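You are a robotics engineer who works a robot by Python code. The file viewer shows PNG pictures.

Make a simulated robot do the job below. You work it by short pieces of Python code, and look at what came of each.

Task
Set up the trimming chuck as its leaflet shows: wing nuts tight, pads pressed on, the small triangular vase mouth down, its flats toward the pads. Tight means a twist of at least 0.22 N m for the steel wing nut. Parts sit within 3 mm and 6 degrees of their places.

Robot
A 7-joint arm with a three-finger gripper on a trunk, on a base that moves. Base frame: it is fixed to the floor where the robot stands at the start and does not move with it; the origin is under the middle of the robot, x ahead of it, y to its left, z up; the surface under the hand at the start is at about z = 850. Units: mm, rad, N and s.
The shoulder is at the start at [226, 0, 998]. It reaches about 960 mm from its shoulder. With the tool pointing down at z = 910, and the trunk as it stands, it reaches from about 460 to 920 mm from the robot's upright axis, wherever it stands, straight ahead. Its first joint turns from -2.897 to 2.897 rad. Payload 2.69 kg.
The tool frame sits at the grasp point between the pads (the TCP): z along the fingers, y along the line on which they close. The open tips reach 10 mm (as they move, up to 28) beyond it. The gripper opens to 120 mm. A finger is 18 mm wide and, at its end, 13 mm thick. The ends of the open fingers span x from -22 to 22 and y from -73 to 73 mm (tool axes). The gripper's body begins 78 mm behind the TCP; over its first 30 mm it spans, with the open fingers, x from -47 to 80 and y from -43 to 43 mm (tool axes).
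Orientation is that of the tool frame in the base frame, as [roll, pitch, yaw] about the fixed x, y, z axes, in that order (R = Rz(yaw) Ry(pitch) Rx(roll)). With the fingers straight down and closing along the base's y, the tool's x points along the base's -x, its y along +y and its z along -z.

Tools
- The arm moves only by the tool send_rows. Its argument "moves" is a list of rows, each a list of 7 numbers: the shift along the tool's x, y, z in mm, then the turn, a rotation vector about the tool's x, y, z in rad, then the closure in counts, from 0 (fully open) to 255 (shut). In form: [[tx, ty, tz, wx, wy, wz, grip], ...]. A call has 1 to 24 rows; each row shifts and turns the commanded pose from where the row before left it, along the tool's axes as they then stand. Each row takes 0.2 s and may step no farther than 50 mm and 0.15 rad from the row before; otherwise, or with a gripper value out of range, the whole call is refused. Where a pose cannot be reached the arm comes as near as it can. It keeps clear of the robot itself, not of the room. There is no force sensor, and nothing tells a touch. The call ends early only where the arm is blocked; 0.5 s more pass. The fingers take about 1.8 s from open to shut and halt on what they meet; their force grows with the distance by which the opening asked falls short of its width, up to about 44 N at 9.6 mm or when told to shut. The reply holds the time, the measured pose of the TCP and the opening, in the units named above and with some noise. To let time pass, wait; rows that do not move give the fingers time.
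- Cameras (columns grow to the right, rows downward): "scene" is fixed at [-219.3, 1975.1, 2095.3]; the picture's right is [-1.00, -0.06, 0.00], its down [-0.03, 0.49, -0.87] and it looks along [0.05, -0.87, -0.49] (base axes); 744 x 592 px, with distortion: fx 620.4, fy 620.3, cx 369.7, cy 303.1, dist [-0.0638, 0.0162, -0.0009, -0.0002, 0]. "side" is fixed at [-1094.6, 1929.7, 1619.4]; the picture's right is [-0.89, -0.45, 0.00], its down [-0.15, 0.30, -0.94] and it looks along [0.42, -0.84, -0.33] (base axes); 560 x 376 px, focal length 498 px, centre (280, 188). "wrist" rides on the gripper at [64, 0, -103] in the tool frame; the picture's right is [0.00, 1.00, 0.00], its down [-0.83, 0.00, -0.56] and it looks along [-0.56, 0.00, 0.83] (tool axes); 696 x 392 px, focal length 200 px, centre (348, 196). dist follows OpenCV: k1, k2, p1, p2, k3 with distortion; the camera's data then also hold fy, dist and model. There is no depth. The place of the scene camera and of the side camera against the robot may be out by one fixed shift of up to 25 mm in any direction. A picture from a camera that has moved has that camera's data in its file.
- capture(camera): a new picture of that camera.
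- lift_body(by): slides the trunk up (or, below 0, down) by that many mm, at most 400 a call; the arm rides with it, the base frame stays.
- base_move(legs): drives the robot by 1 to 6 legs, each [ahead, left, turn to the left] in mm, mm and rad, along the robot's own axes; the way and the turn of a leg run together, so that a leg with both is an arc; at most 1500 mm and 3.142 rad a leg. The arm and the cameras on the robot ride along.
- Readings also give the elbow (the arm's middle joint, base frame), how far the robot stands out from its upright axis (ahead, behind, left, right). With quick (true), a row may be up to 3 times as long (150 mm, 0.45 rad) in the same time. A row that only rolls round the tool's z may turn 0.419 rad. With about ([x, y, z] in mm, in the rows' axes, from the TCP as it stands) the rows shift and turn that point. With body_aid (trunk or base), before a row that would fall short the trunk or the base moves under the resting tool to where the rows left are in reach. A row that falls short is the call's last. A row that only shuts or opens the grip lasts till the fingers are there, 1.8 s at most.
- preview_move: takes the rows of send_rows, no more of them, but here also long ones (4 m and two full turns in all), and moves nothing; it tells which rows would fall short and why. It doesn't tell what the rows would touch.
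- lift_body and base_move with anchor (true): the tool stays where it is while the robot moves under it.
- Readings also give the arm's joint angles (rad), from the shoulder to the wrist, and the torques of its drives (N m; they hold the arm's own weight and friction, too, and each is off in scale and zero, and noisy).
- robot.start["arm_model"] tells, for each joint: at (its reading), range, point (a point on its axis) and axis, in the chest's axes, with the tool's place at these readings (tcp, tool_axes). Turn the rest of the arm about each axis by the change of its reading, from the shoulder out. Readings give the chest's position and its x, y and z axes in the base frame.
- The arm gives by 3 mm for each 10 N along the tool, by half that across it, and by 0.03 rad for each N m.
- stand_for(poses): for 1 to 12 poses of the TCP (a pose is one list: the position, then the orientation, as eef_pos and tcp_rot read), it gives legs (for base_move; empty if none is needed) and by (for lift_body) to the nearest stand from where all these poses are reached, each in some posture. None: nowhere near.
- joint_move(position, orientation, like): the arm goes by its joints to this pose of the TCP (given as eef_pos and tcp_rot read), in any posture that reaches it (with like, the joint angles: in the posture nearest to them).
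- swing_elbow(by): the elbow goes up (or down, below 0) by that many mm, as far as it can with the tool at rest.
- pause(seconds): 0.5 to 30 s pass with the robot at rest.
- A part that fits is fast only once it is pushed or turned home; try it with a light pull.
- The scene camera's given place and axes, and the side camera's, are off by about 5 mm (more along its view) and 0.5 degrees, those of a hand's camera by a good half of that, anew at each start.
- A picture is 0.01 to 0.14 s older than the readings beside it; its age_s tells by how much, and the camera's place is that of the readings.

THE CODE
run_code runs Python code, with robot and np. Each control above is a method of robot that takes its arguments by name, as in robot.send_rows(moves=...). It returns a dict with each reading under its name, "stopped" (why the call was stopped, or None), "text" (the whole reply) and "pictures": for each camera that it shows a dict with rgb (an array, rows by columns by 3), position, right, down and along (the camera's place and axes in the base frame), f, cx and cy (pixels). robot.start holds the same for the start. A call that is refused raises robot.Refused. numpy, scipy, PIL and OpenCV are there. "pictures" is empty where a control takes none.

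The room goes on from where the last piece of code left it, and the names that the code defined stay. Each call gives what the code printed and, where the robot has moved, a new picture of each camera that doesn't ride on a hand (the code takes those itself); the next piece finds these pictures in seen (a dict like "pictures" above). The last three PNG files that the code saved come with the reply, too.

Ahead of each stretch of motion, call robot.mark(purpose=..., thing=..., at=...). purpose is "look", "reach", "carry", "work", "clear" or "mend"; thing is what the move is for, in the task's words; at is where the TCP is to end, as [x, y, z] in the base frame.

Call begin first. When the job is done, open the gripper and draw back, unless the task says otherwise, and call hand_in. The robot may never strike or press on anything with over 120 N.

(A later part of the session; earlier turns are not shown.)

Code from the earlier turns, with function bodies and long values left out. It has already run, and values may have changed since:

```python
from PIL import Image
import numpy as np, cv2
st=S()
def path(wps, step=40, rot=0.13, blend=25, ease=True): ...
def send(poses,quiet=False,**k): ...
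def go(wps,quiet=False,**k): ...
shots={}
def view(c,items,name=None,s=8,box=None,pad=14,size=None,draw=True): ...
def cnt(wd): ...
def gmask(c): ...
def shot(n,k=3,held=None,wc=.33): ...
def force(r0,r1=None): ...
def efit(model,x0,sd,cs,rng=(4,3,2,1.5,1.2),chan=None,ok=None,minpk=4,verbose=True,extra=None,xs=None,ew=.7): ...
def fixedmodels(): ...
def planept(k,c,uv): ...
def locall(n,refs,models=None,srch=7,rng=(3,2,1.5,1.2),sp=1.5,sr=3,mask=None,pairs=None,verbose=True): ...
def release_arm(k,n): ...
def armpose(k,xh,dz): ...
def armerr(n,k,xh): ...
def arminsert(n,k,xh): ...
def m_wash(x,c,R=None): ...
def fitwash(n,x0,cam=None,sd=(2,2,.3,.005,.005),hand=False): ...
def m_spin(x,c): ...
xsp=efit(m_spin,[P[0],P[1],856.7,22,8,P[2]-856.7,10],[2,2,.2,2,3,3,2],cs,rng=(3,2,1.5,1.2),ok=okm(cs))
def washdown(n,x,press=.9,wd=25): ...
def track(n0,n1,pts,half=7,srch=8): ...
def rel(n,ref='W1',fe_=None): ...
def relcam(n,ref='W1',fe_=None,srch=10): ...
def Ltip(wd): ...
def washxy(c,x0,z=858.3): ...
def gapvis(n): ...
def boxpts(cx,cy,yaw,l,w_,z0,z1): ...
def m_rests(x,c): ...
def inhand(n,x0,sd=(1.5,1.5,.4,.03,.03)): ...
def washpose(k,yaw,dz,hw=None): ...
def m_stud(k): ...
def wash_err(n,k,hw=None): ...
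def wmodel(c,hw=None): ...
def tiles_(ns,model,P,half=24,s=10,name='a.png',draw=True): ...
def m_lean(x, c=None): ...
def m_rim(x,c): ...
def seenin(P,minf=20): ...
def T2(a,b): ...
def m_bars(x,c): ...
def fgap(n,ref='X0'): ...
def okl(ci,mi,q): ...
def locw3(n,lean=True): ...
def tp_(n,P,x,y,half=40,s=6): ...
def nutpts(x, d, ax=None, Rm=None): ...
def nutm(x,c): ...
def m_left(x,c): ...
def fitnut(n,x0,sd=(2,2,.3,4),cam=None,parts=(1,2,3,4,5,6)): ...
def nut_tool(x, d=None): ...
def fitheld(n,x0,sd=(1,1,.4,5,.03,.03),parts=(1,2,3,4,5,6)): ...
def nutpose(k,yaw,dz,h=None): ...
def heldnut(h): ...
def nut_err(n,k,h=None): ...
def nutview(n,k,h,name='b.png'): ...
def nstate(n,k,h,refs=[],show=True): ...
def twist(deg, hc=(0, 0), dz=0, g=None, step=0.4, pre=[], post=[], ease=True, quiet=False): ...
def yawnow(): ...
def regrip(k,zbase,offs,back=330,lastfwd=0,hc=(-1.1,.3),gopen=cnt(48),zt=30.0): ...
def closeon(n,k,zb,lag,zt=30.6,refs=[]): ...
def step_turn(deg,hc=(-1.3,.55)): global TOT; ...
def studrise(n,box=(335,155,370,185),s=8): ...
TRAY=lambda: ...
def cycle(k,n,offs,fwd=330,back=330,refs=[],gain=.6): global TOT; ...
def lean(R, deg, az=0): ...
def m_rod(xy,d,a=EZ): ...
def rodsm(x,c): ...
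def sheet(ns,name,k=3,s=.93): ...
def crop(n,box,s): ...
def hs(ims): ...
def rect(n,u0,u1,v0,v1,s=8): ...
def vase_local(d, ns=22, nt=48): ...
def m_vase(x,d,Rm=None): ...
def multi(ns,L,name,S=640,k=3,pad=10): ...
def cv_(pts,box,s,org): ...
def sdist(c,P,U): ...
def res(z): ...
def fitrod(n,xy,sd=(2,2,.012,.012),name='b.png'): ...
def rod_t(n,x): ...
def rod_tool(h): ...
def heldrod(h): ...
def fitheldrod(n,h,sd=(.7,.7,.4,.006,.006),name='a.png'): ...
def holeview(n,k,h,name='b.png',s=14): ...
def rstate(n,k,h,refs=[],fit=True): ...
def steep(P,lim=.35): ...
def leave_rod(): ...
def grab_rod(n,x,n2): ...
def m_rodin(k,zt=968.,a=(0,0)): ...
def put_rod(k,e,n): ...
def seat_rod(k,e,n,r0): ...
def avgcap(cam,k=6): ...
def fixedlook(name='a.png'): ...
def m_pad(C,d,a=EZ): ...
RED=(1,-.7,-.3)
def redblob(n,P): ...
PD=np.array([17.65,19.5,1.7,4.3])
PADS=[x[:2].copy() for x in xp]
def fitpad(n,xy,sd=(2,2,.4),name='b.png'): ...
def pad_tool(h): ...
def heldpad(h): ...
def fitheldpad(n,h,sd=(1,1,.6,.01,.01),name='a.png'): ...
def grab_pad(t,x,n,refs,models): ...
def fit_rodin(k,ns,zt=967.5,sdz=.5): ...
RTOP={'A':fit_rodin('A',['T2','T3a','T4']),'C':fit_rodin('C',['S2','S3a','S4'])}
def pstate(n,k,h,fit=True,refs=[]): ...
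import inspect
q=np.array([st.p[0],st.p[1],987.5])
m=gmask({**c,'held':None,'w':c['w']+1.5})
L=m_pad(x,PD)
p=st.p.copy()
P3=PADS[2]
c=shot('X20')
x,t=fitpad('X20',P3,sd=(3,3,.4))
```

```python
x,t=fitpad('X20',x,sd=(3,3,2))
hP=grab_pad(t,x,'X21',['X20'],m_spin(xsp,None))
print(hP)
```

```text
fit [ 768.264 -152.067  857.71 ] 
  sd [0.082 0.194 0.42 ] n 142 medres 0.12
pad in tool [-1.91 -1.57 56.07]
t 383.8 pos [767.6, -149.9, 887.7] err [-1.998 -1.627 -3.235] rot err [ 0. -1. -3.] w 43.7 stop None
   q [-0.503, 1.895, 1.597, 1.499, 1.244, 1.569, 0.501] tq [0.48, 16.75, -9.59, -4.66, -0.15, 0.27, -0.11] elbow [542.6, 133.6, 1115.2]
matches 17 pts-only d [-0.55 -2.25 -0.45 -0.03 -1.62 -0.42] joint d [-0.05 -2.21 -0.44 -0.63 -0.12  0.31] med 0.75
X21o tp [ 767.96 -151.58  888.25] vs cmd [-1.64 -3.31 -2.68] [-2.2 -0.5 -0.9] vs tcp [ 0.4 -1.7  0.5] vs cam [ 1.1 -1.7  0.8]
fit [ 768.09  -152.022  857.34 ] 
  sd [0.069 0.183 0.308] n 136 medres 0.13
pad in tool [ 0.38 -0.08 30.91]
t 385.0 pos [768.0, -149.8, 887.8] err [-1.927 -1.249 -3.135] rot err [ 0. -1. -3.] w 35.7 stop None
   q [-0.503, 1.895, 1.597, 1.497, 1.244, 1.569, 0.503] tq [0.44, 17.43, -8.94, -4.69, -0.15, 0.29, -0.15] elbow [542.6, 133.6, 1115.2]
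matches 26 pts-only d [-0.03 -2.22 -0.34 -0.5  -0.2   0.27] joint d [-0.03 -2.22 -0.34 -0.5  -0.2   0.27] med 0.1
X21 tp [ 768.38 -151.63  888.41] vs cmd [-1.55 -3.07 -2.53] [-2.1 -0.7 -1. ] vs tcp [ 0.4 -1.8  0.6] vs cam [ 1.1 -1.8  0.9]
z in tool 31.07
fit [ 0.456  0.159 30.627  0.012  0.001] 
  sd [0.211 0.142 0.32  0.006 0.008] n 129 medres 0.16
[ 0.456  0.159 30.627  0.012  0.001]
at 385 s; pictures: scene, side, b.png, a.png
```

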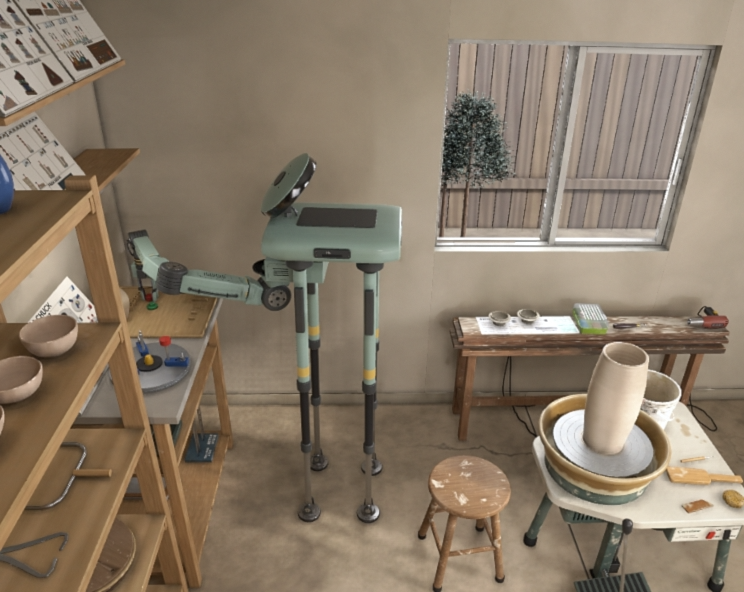

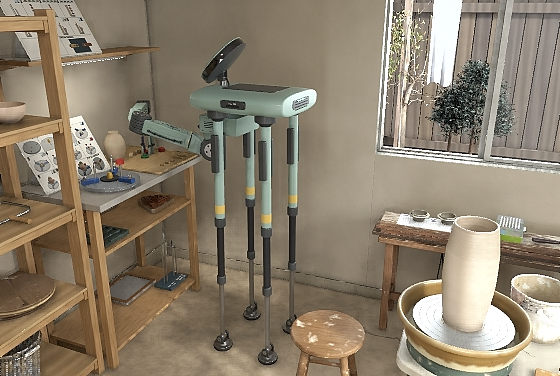

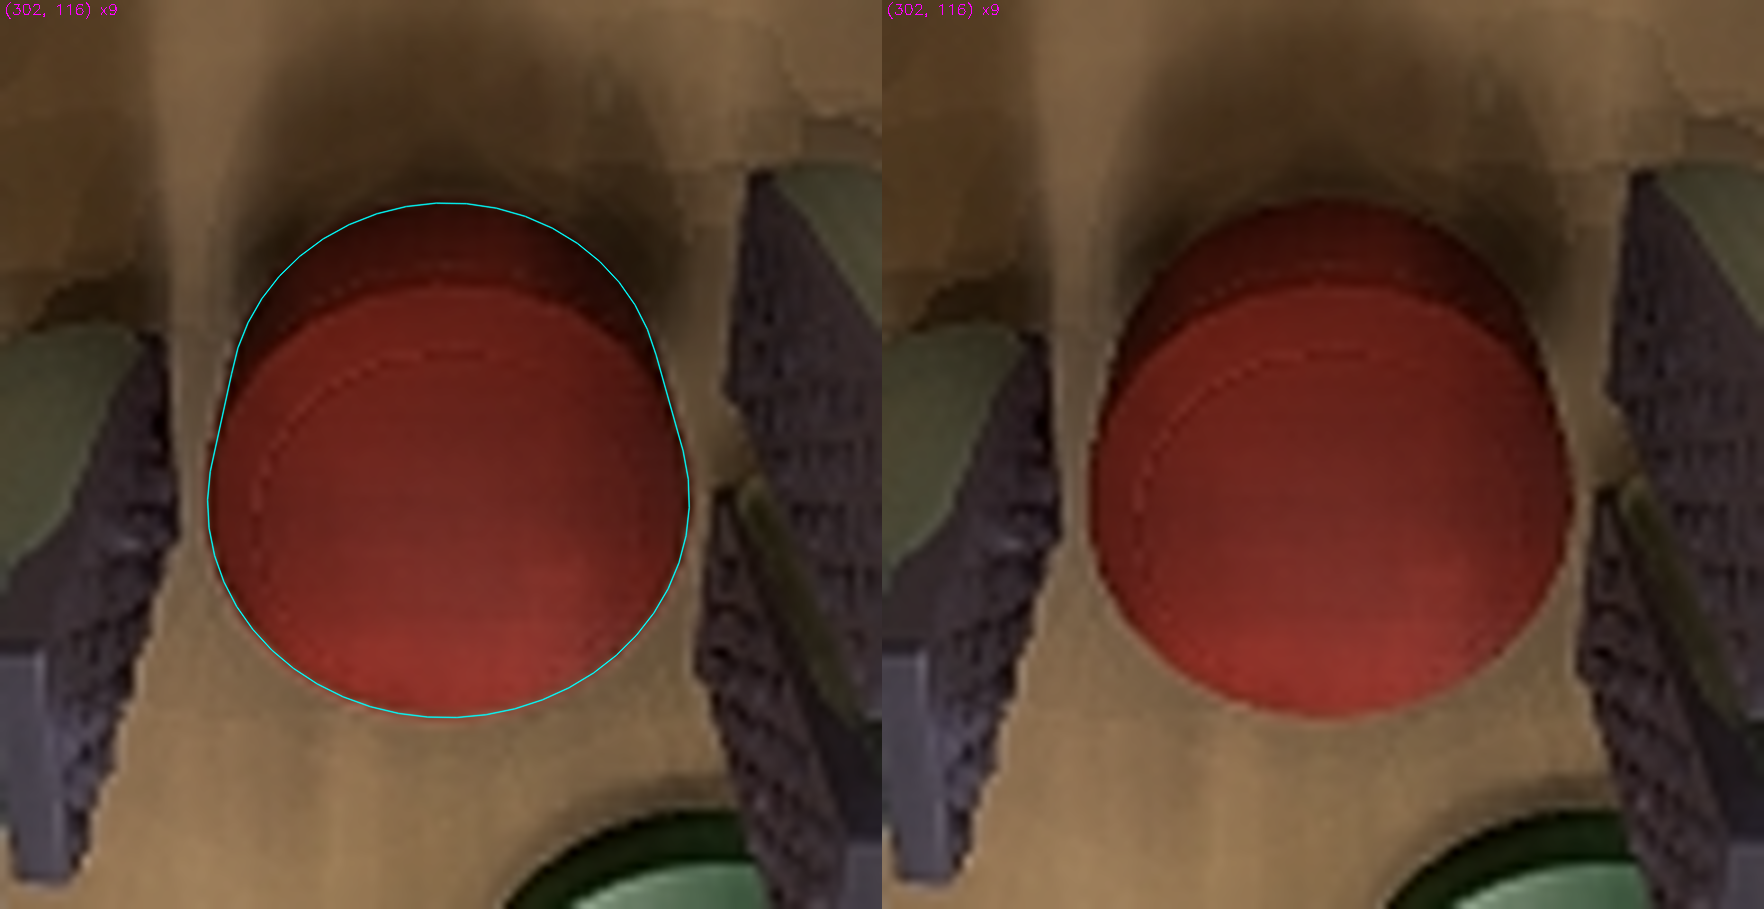

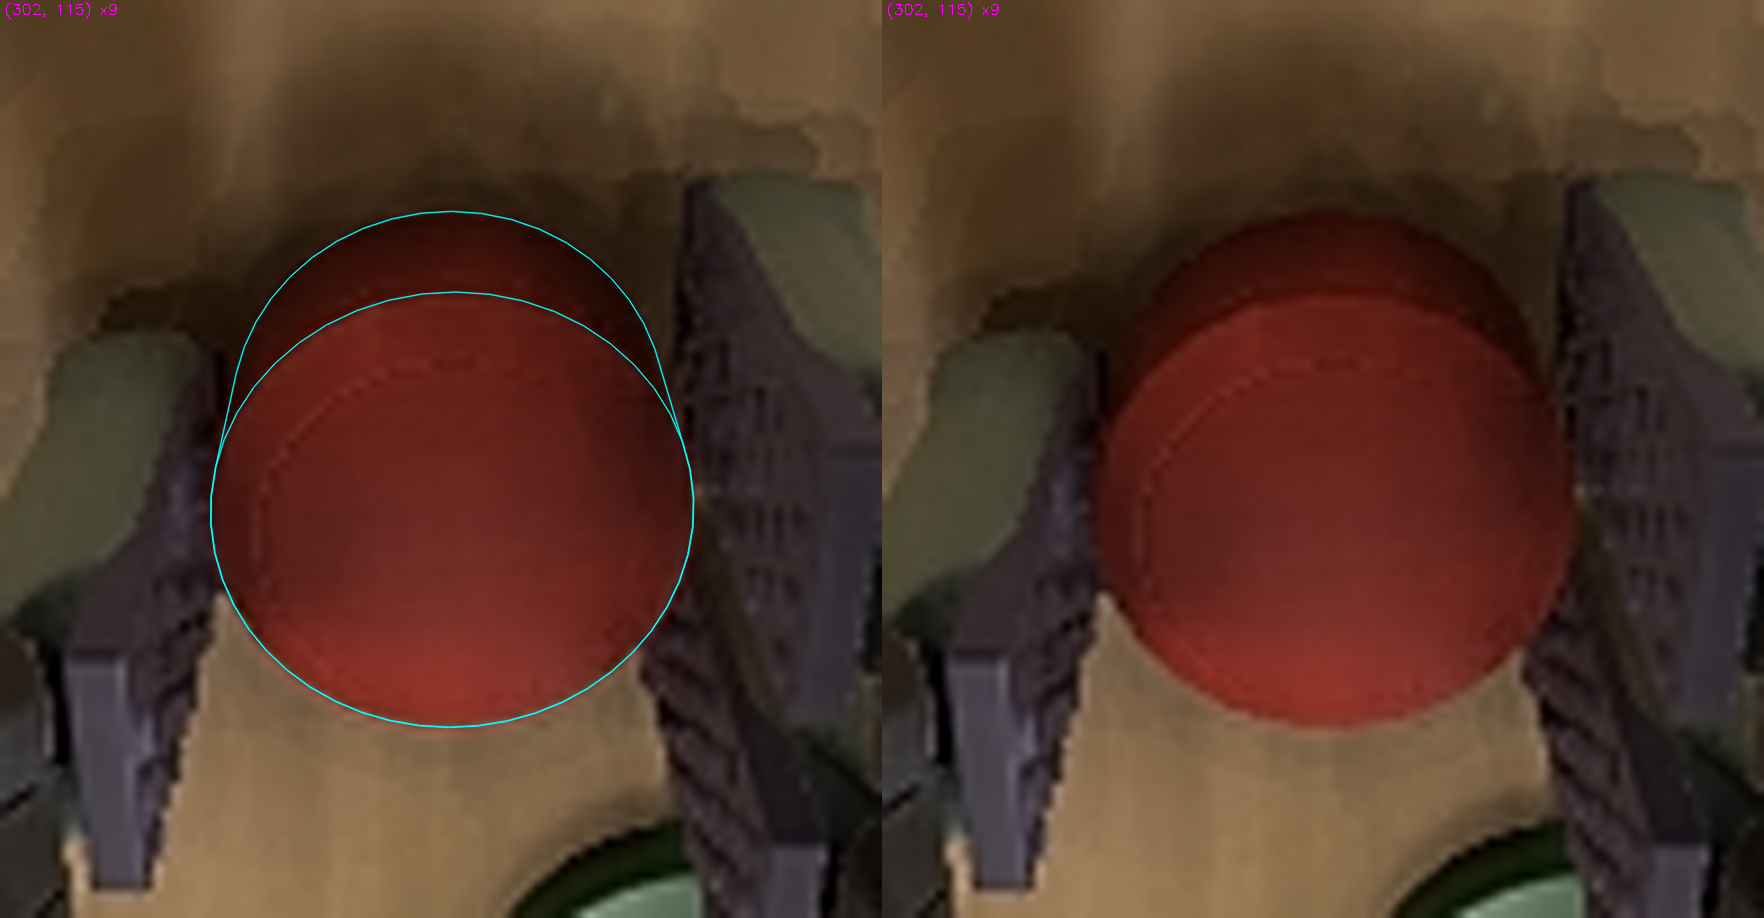

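```python
hP=np.array([.4,.15,30.9,0,0])
tg=RTOP['C']+[0,0,7.5]-st.R@hP[:3]-[1,-1.2,-2.5]
robot.mark(purpose='carry',thing='pad',at=list((tg-[0,0,21]).round(1)))
p=st.p.copy()
go([([p[0],p[1],935],None,None),([705,40,1015],None,None),([tg[0],tg[1],1024],None,None),(tg,None,None)],step=45,blend=20)
hP,e=pstate('X22','C',hP)
print(hP)
```

```text
t 388.4 pos [625.4, 364.6, 1007.2] err [-1.183 -0.241 -1.055] rot err [-0.  1. -3.] w 35.7 stop None
   q [-1.487, 1.871, 1.267, 1.41, 1.306, 1.908, 1.478] tq [0.23, 17.78, -8.66, -3.77, -0.08, 0.22, -0.19] elbow [285.0, 337.2, 1115.3]
fit [ 0.6    0.136 30.813  0.003  0.002] 
  sd [0.123 0.103 0.224 0.004 0.004] n 140 medres 0.19
pad base rel rod top [-1.83  0.16  8.52] tool [-0.3   1.79 -8.52] lean [-1.9  0. ] true-cmd [-0.92 -0.85 -1.57]
[ 0.6    0.136 30.813  0.003  0.002]
at 388 s; pictures: scene, side, a.png, b.png
```

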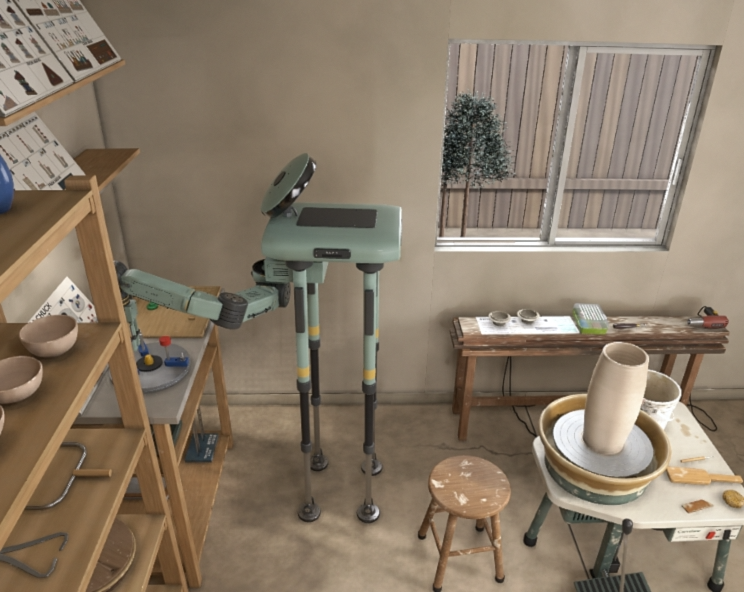

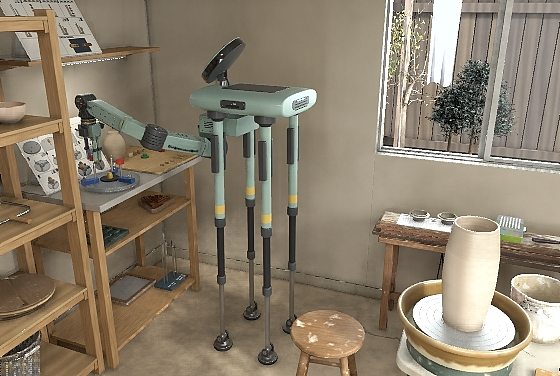

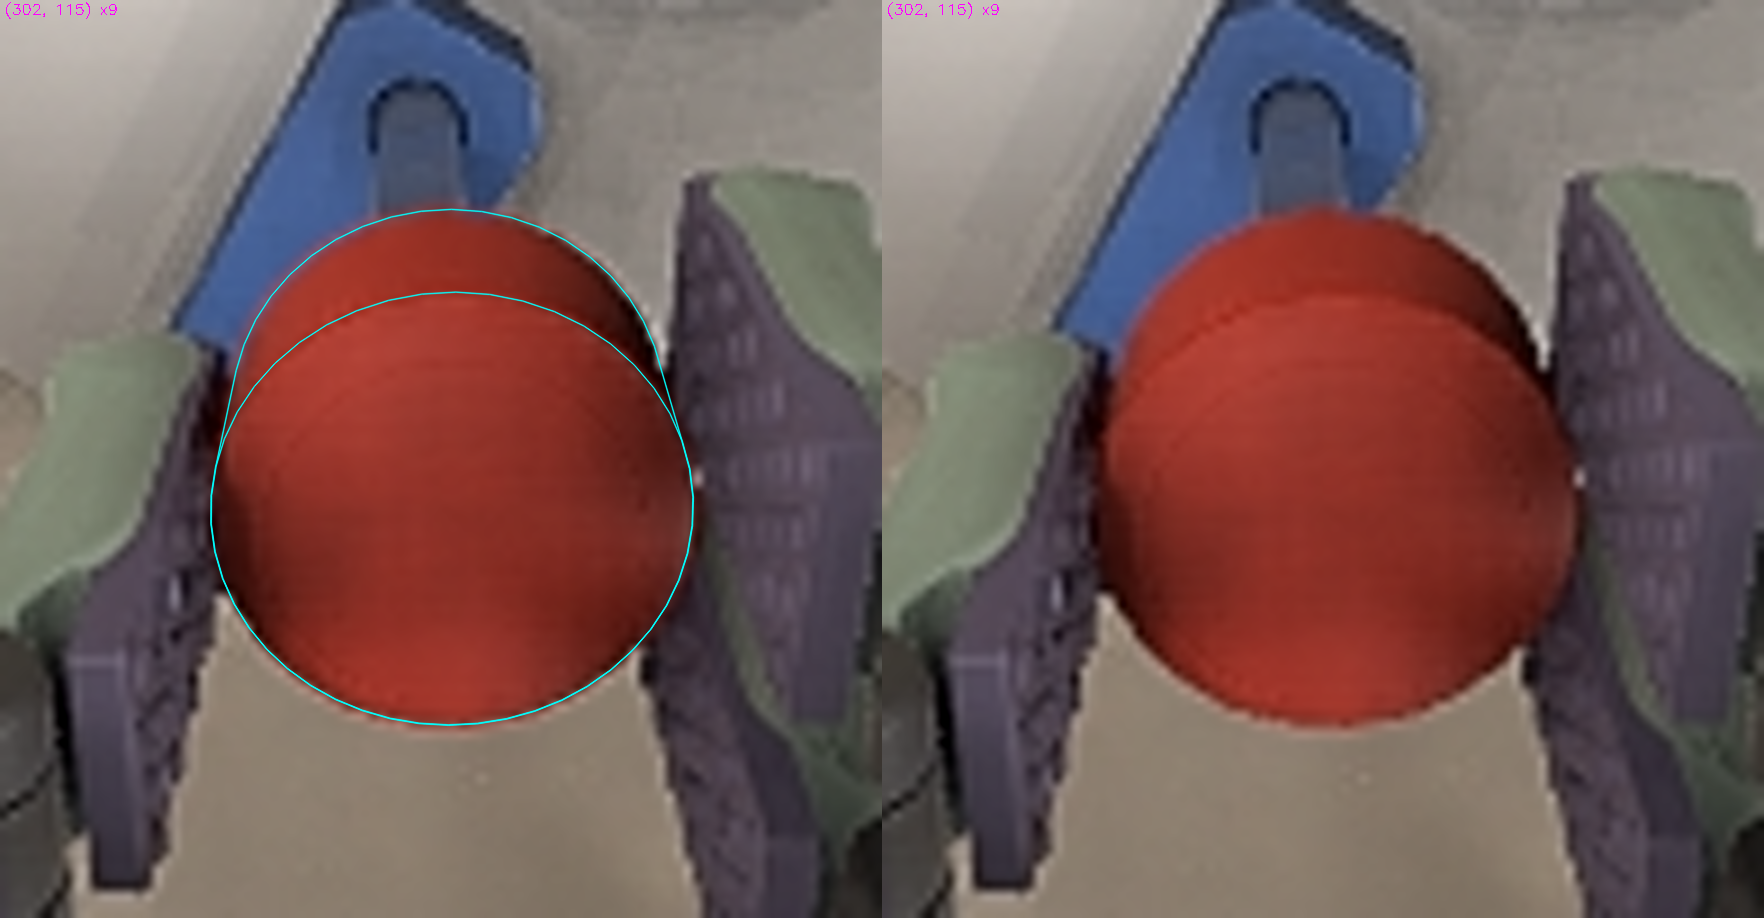

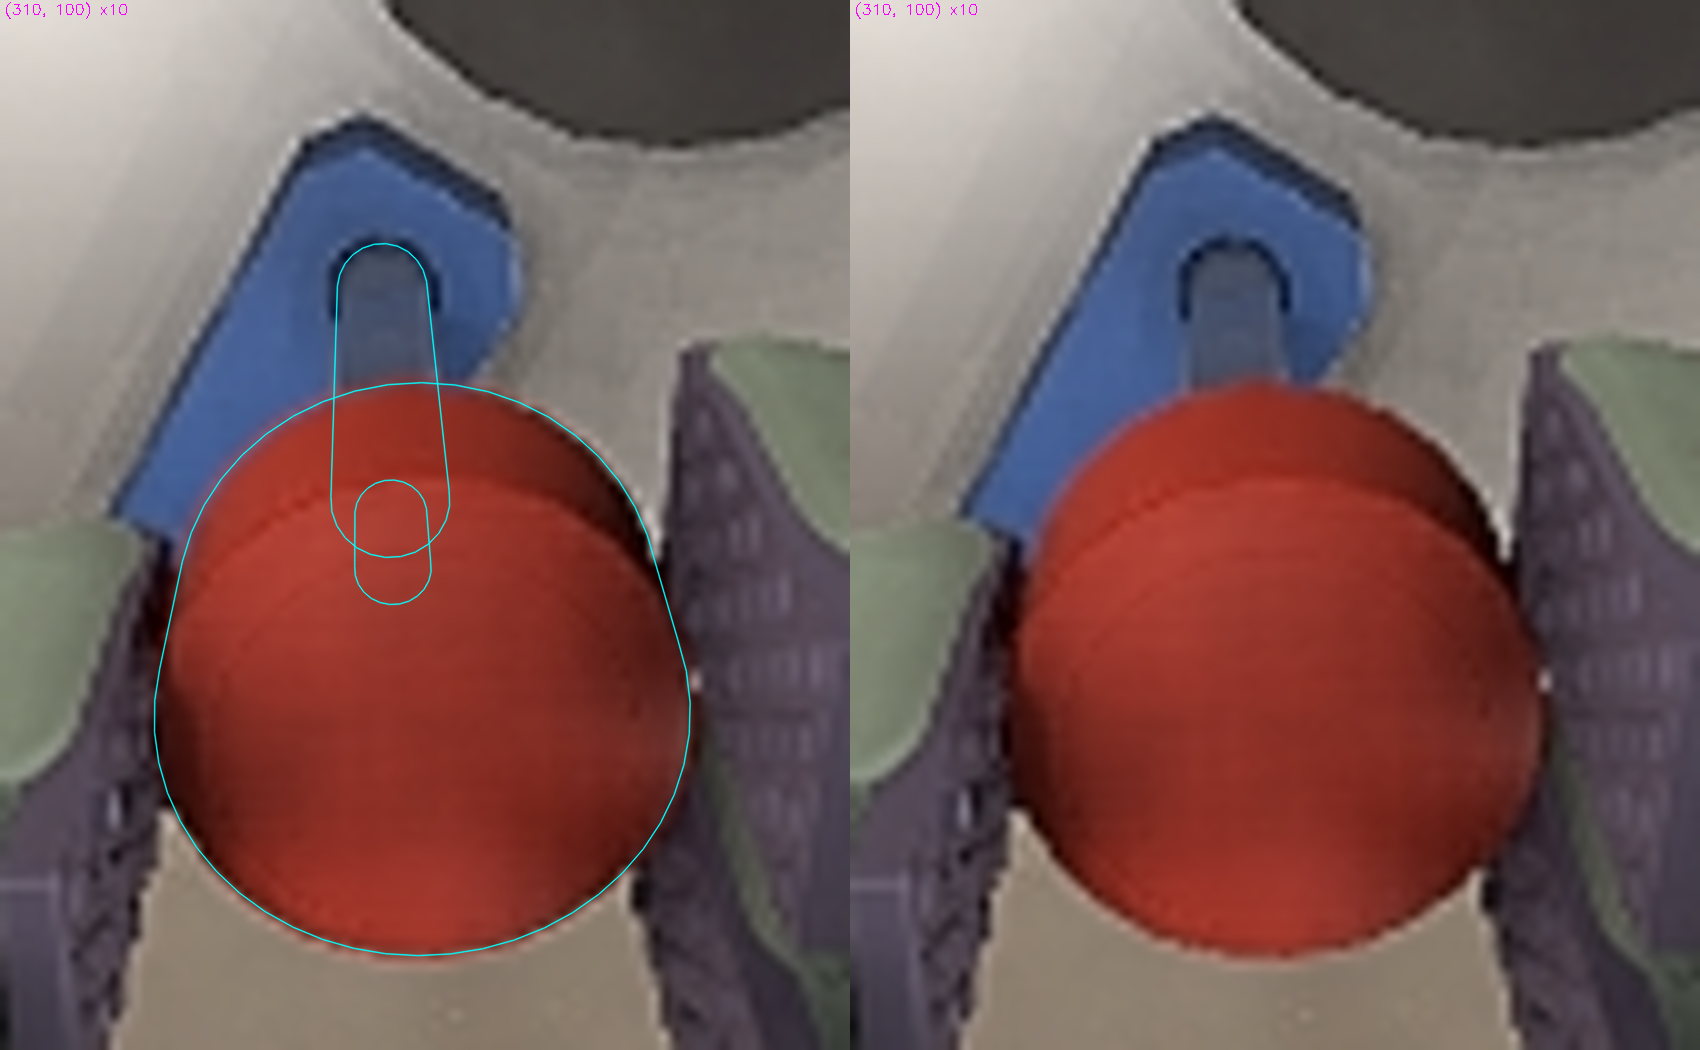

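```python
go([(st.p-e*[.85,.85,0]-[0,0,e[2]-2],None,None)],step=5)
r0=st.last
hP,e=pstate('X23','C',hP)
```

```text
t 389.3 pos [629.4, 364.7, 998.4] err [ 1.263 -0.009 -3.335] rot err [-0.  1. -3.] w 35.7 stop None
   q [-1.482, 1.861, 1.276, 1.415, 1.312, 1.895, 1.473] tq [0.02, 16.66, -9.12, -3.23, -0.04, 0.19, -0.12] elbow [290.6, 340.3, 1110.4]
fit [ 0.635  0.147 30.689  0.005  0.003] 
  sd [0.121 0.099 0.224 0.004 0.004] n 139 medres 0.18
pad base rel rod top [ 1.8  -0.83  1.36] tool [ 0.97 -1.73 -1.36] lean [-0.9  0.3] true-cmd [ 1.19 -1.65 -2.33]
at 389 s; pictures: scene, side, a.png, b.png
```

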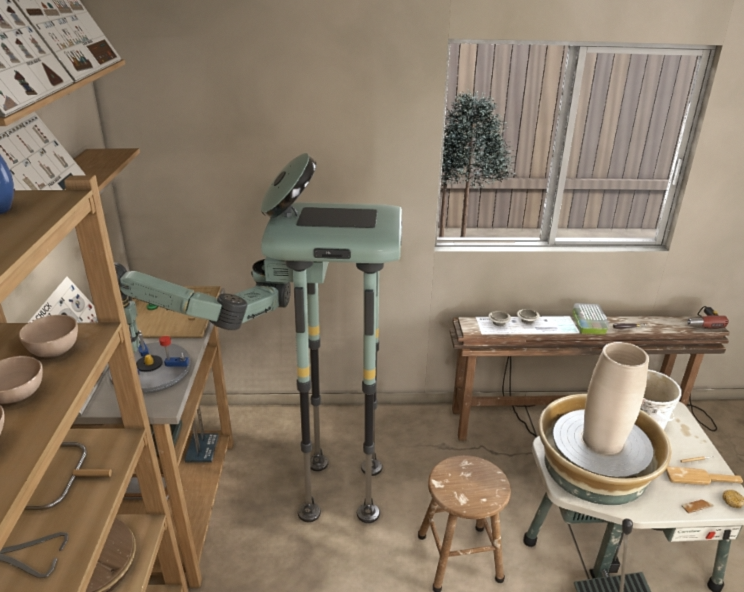

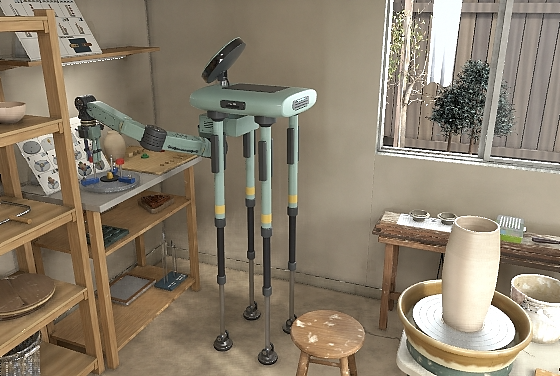

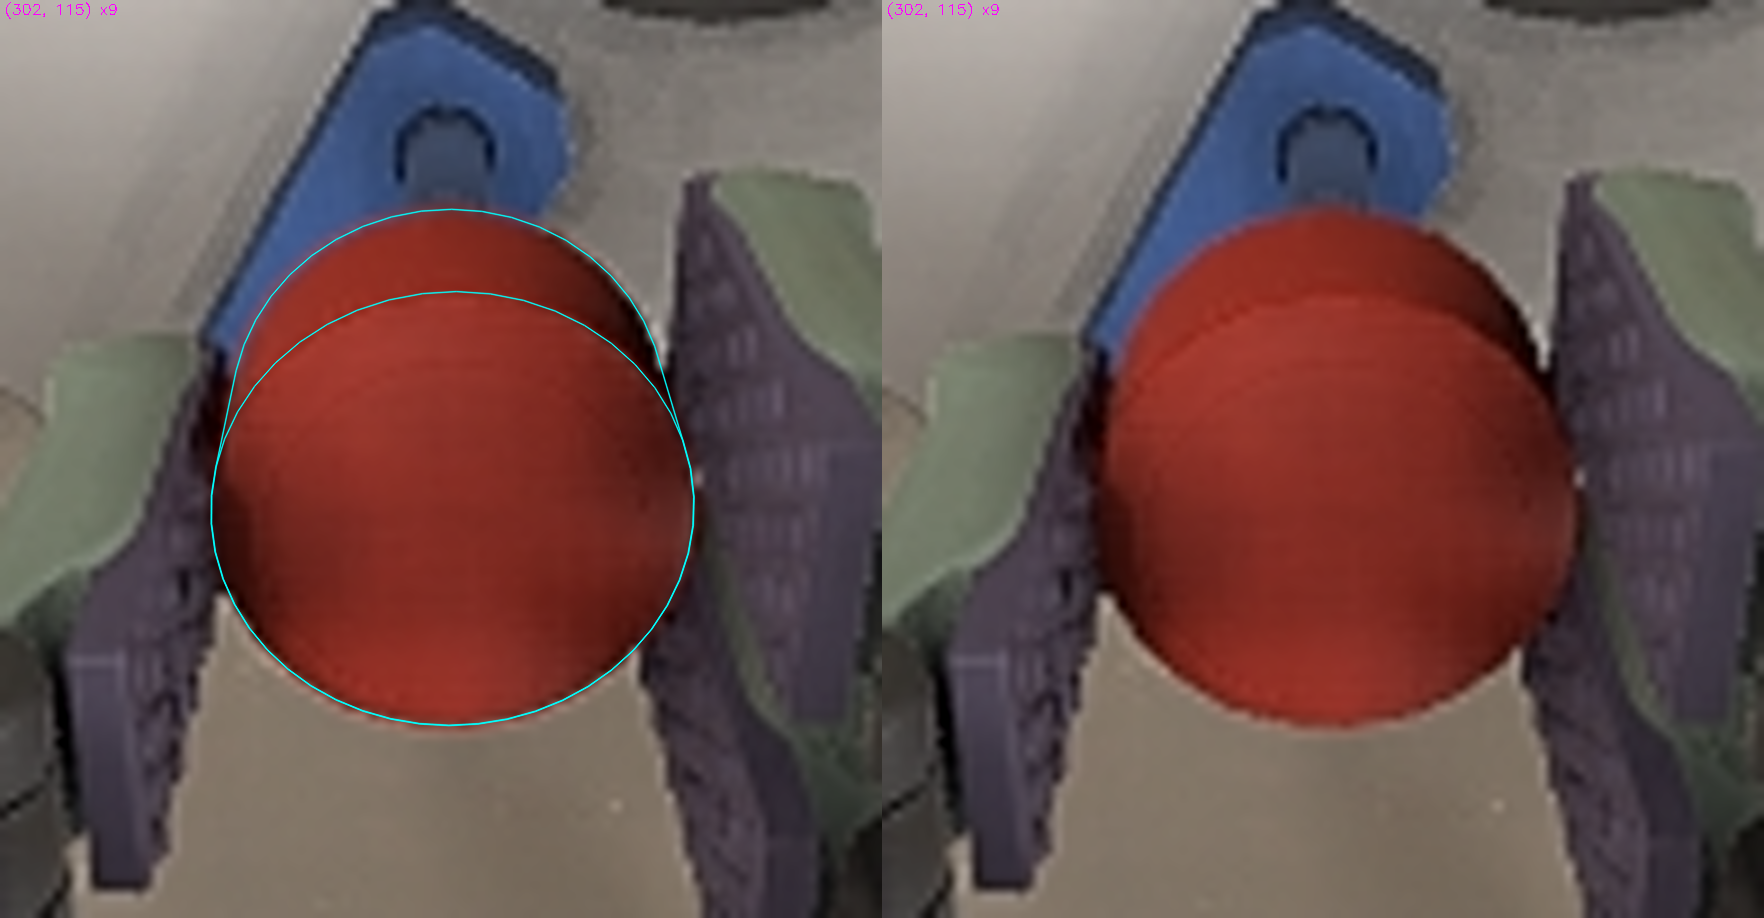

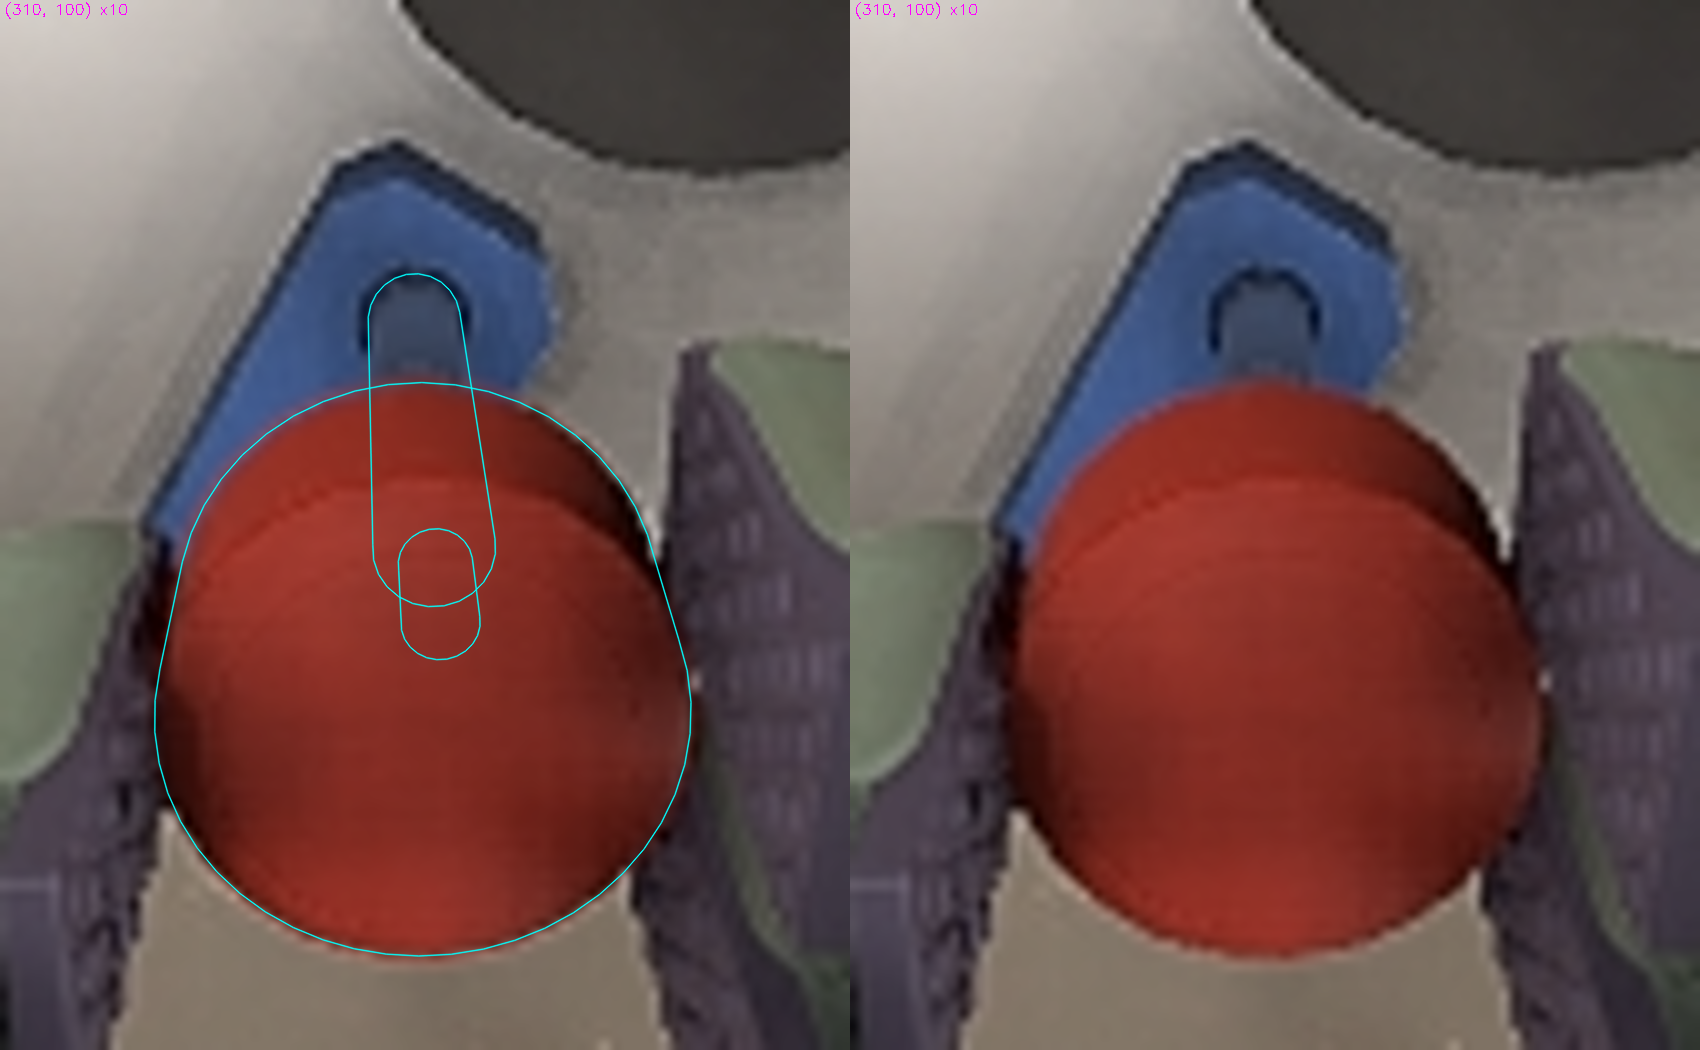

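```python
q=st.p-e*[.7,.7,0]
send([(q,st.R,st.g),(q-[0,0,2.5],st.R,st.g),(q-[0,0,6],st.R,st.g)])
force(r0)
hP,e=pstate('X24','C',hP)
```

```text
t 390.2 pos [625.9, 365.1, 991.5] err [-0.981 -0.188 -4.235] rot err [ 2.  1. -3.] w 35.7 stop None
   q [-1.501, 1.883, 1.316, 1.436, 1.283, 1.855, 1.478] tq [0.49, 16.74, -9.26, -4.38, -0.1, 0.26, -0.08] elbow [282.9, 335.6, 1117.5]
  force on hand [ 0.1 -0.3 -1.1] dtq [ 0.47  0.08 -0.14 -1.15 -0.06  0.07  0.04]
fit [ 0.635  0.121 30.67   0.007  0.005] 
  sd [0.119 0.101 0.223 0.004 0.004] n 145 medres 0.19
pad base rel rod top [-0.41 -0.7  -6.12] tool [0.67 0.47 6.12] lean [-0.4 -1.4] true-cmd [ 0.23 -2.16 -3.83]
at 390 s; pictures: scene, side, a.png, b.png
```

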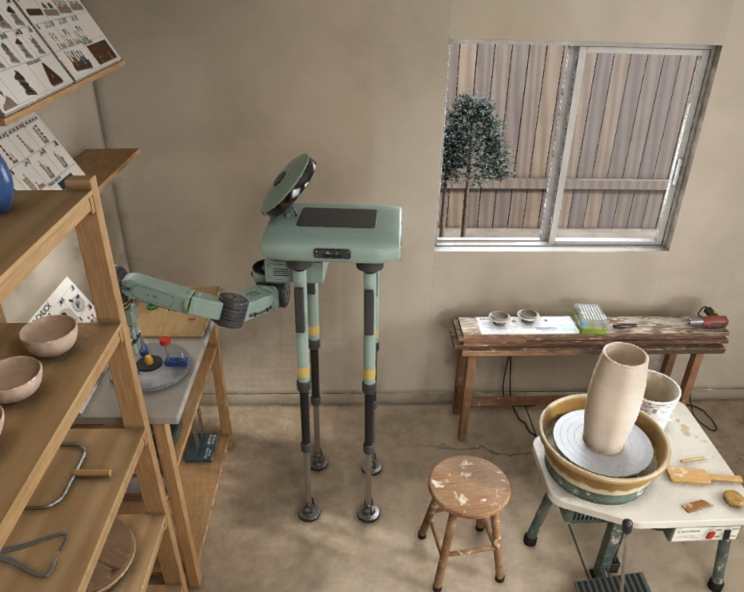

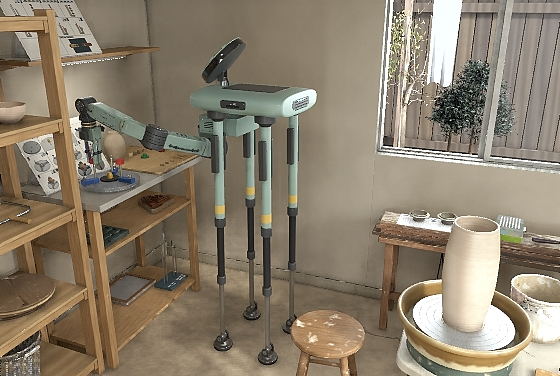

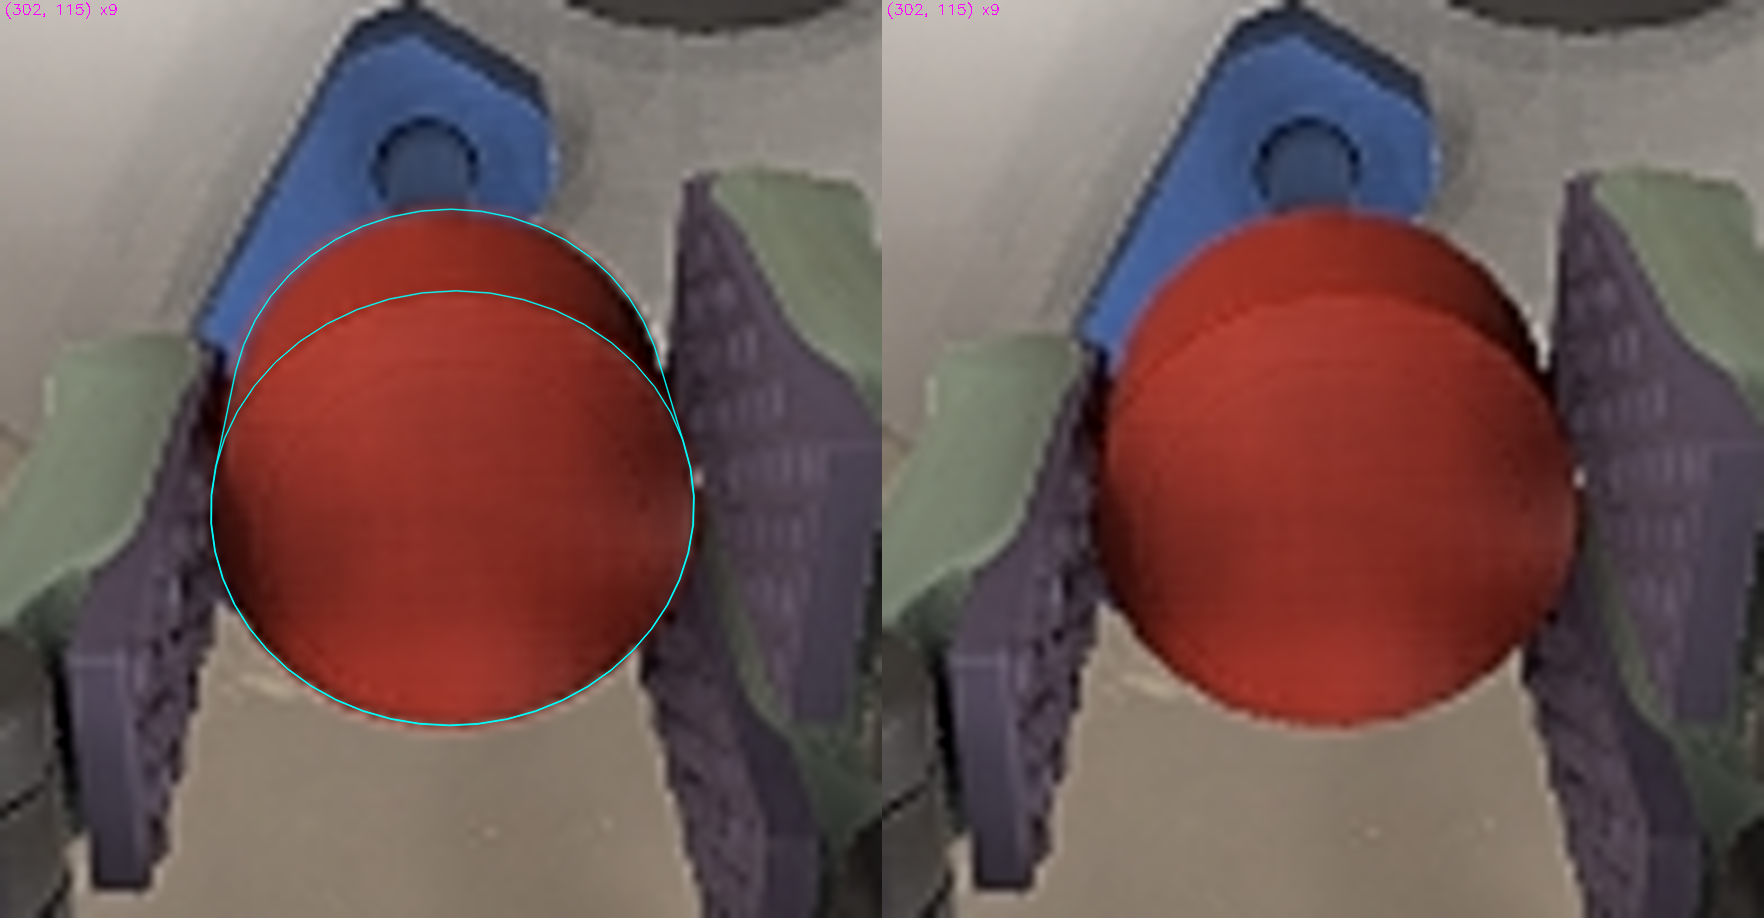

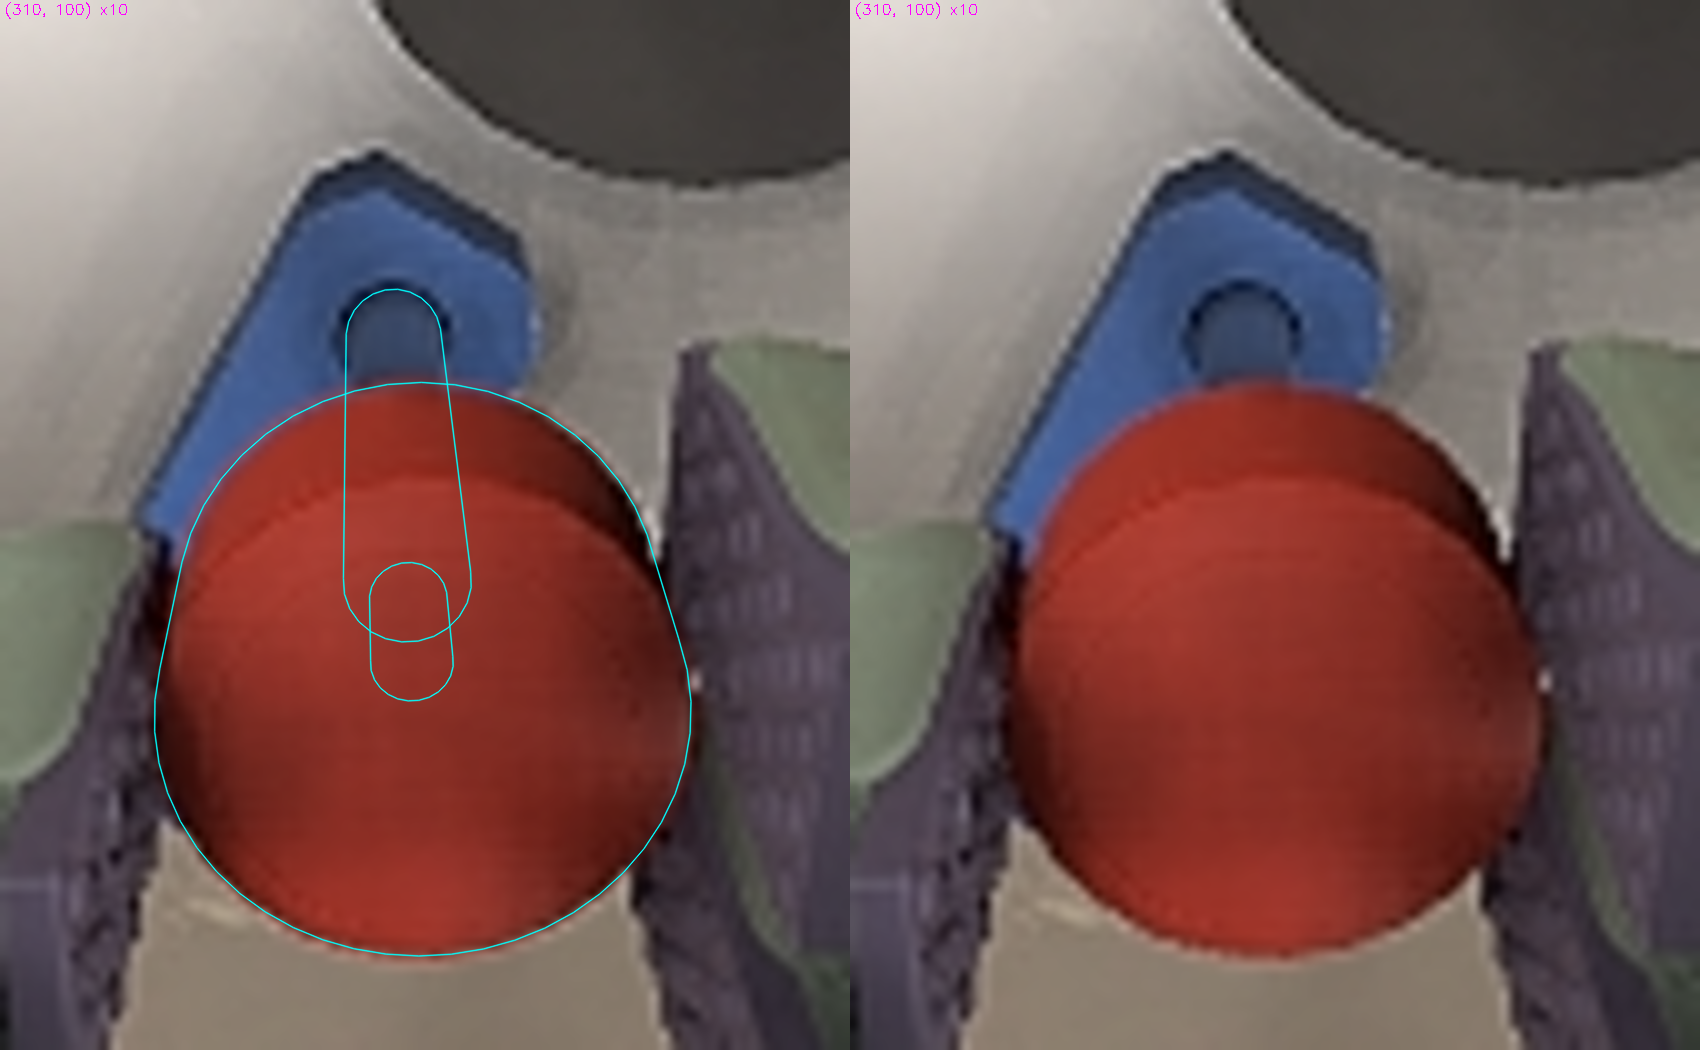

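```python
r0=st.last
zn=st.p[2]-(13.7+e[2])
robot.mark(purpose='work',thing='pad',at=[float(st.p[0]),float(st.p[1]),float(zn)])
go([(np.array([st.p[0]+.3,st.p[1]+.2,zn-12.5]),None,None)],step=5)
force(r0)
hP,e=pstate('X25','C',hP);print(zn)
```

```text
t 391.6 pos [627.1, 364.0, 986.6] err [-0.081 -1.488 10.946] rot err [ 7. -8. -1.] w 35.7 stop None
   q [-1.506, 1.871, 1.319, 1.454, 1.297, 1.84, 1.47] tq [1.93, 7.23, -0.21, -1.19, -0.55, 0.17, -0.12] elbow [281.4, 337.1, 1111.4]
  force on hand [-0.6  2.3 25.7] dtq [ 1.44 -9.51  9.05  3.19 -0.45 -0.09 -0.04]
fit [ 0.618  0.117 30.627  0.01   0.006] 
  sd [0.117 0.098 0.221 0.004 0.004] n 149 medres 0.17
pad base rel rod top [  0.22  -0.6  -12.5 ] tool [ 0.68 -0.07 12.5 ] lean [-8.2 -5.9] true-cmd [ 0.33 -2.41  9.83]
988.1541163743693
at 392 s; pictures: scene, side, a.png, b.png
```

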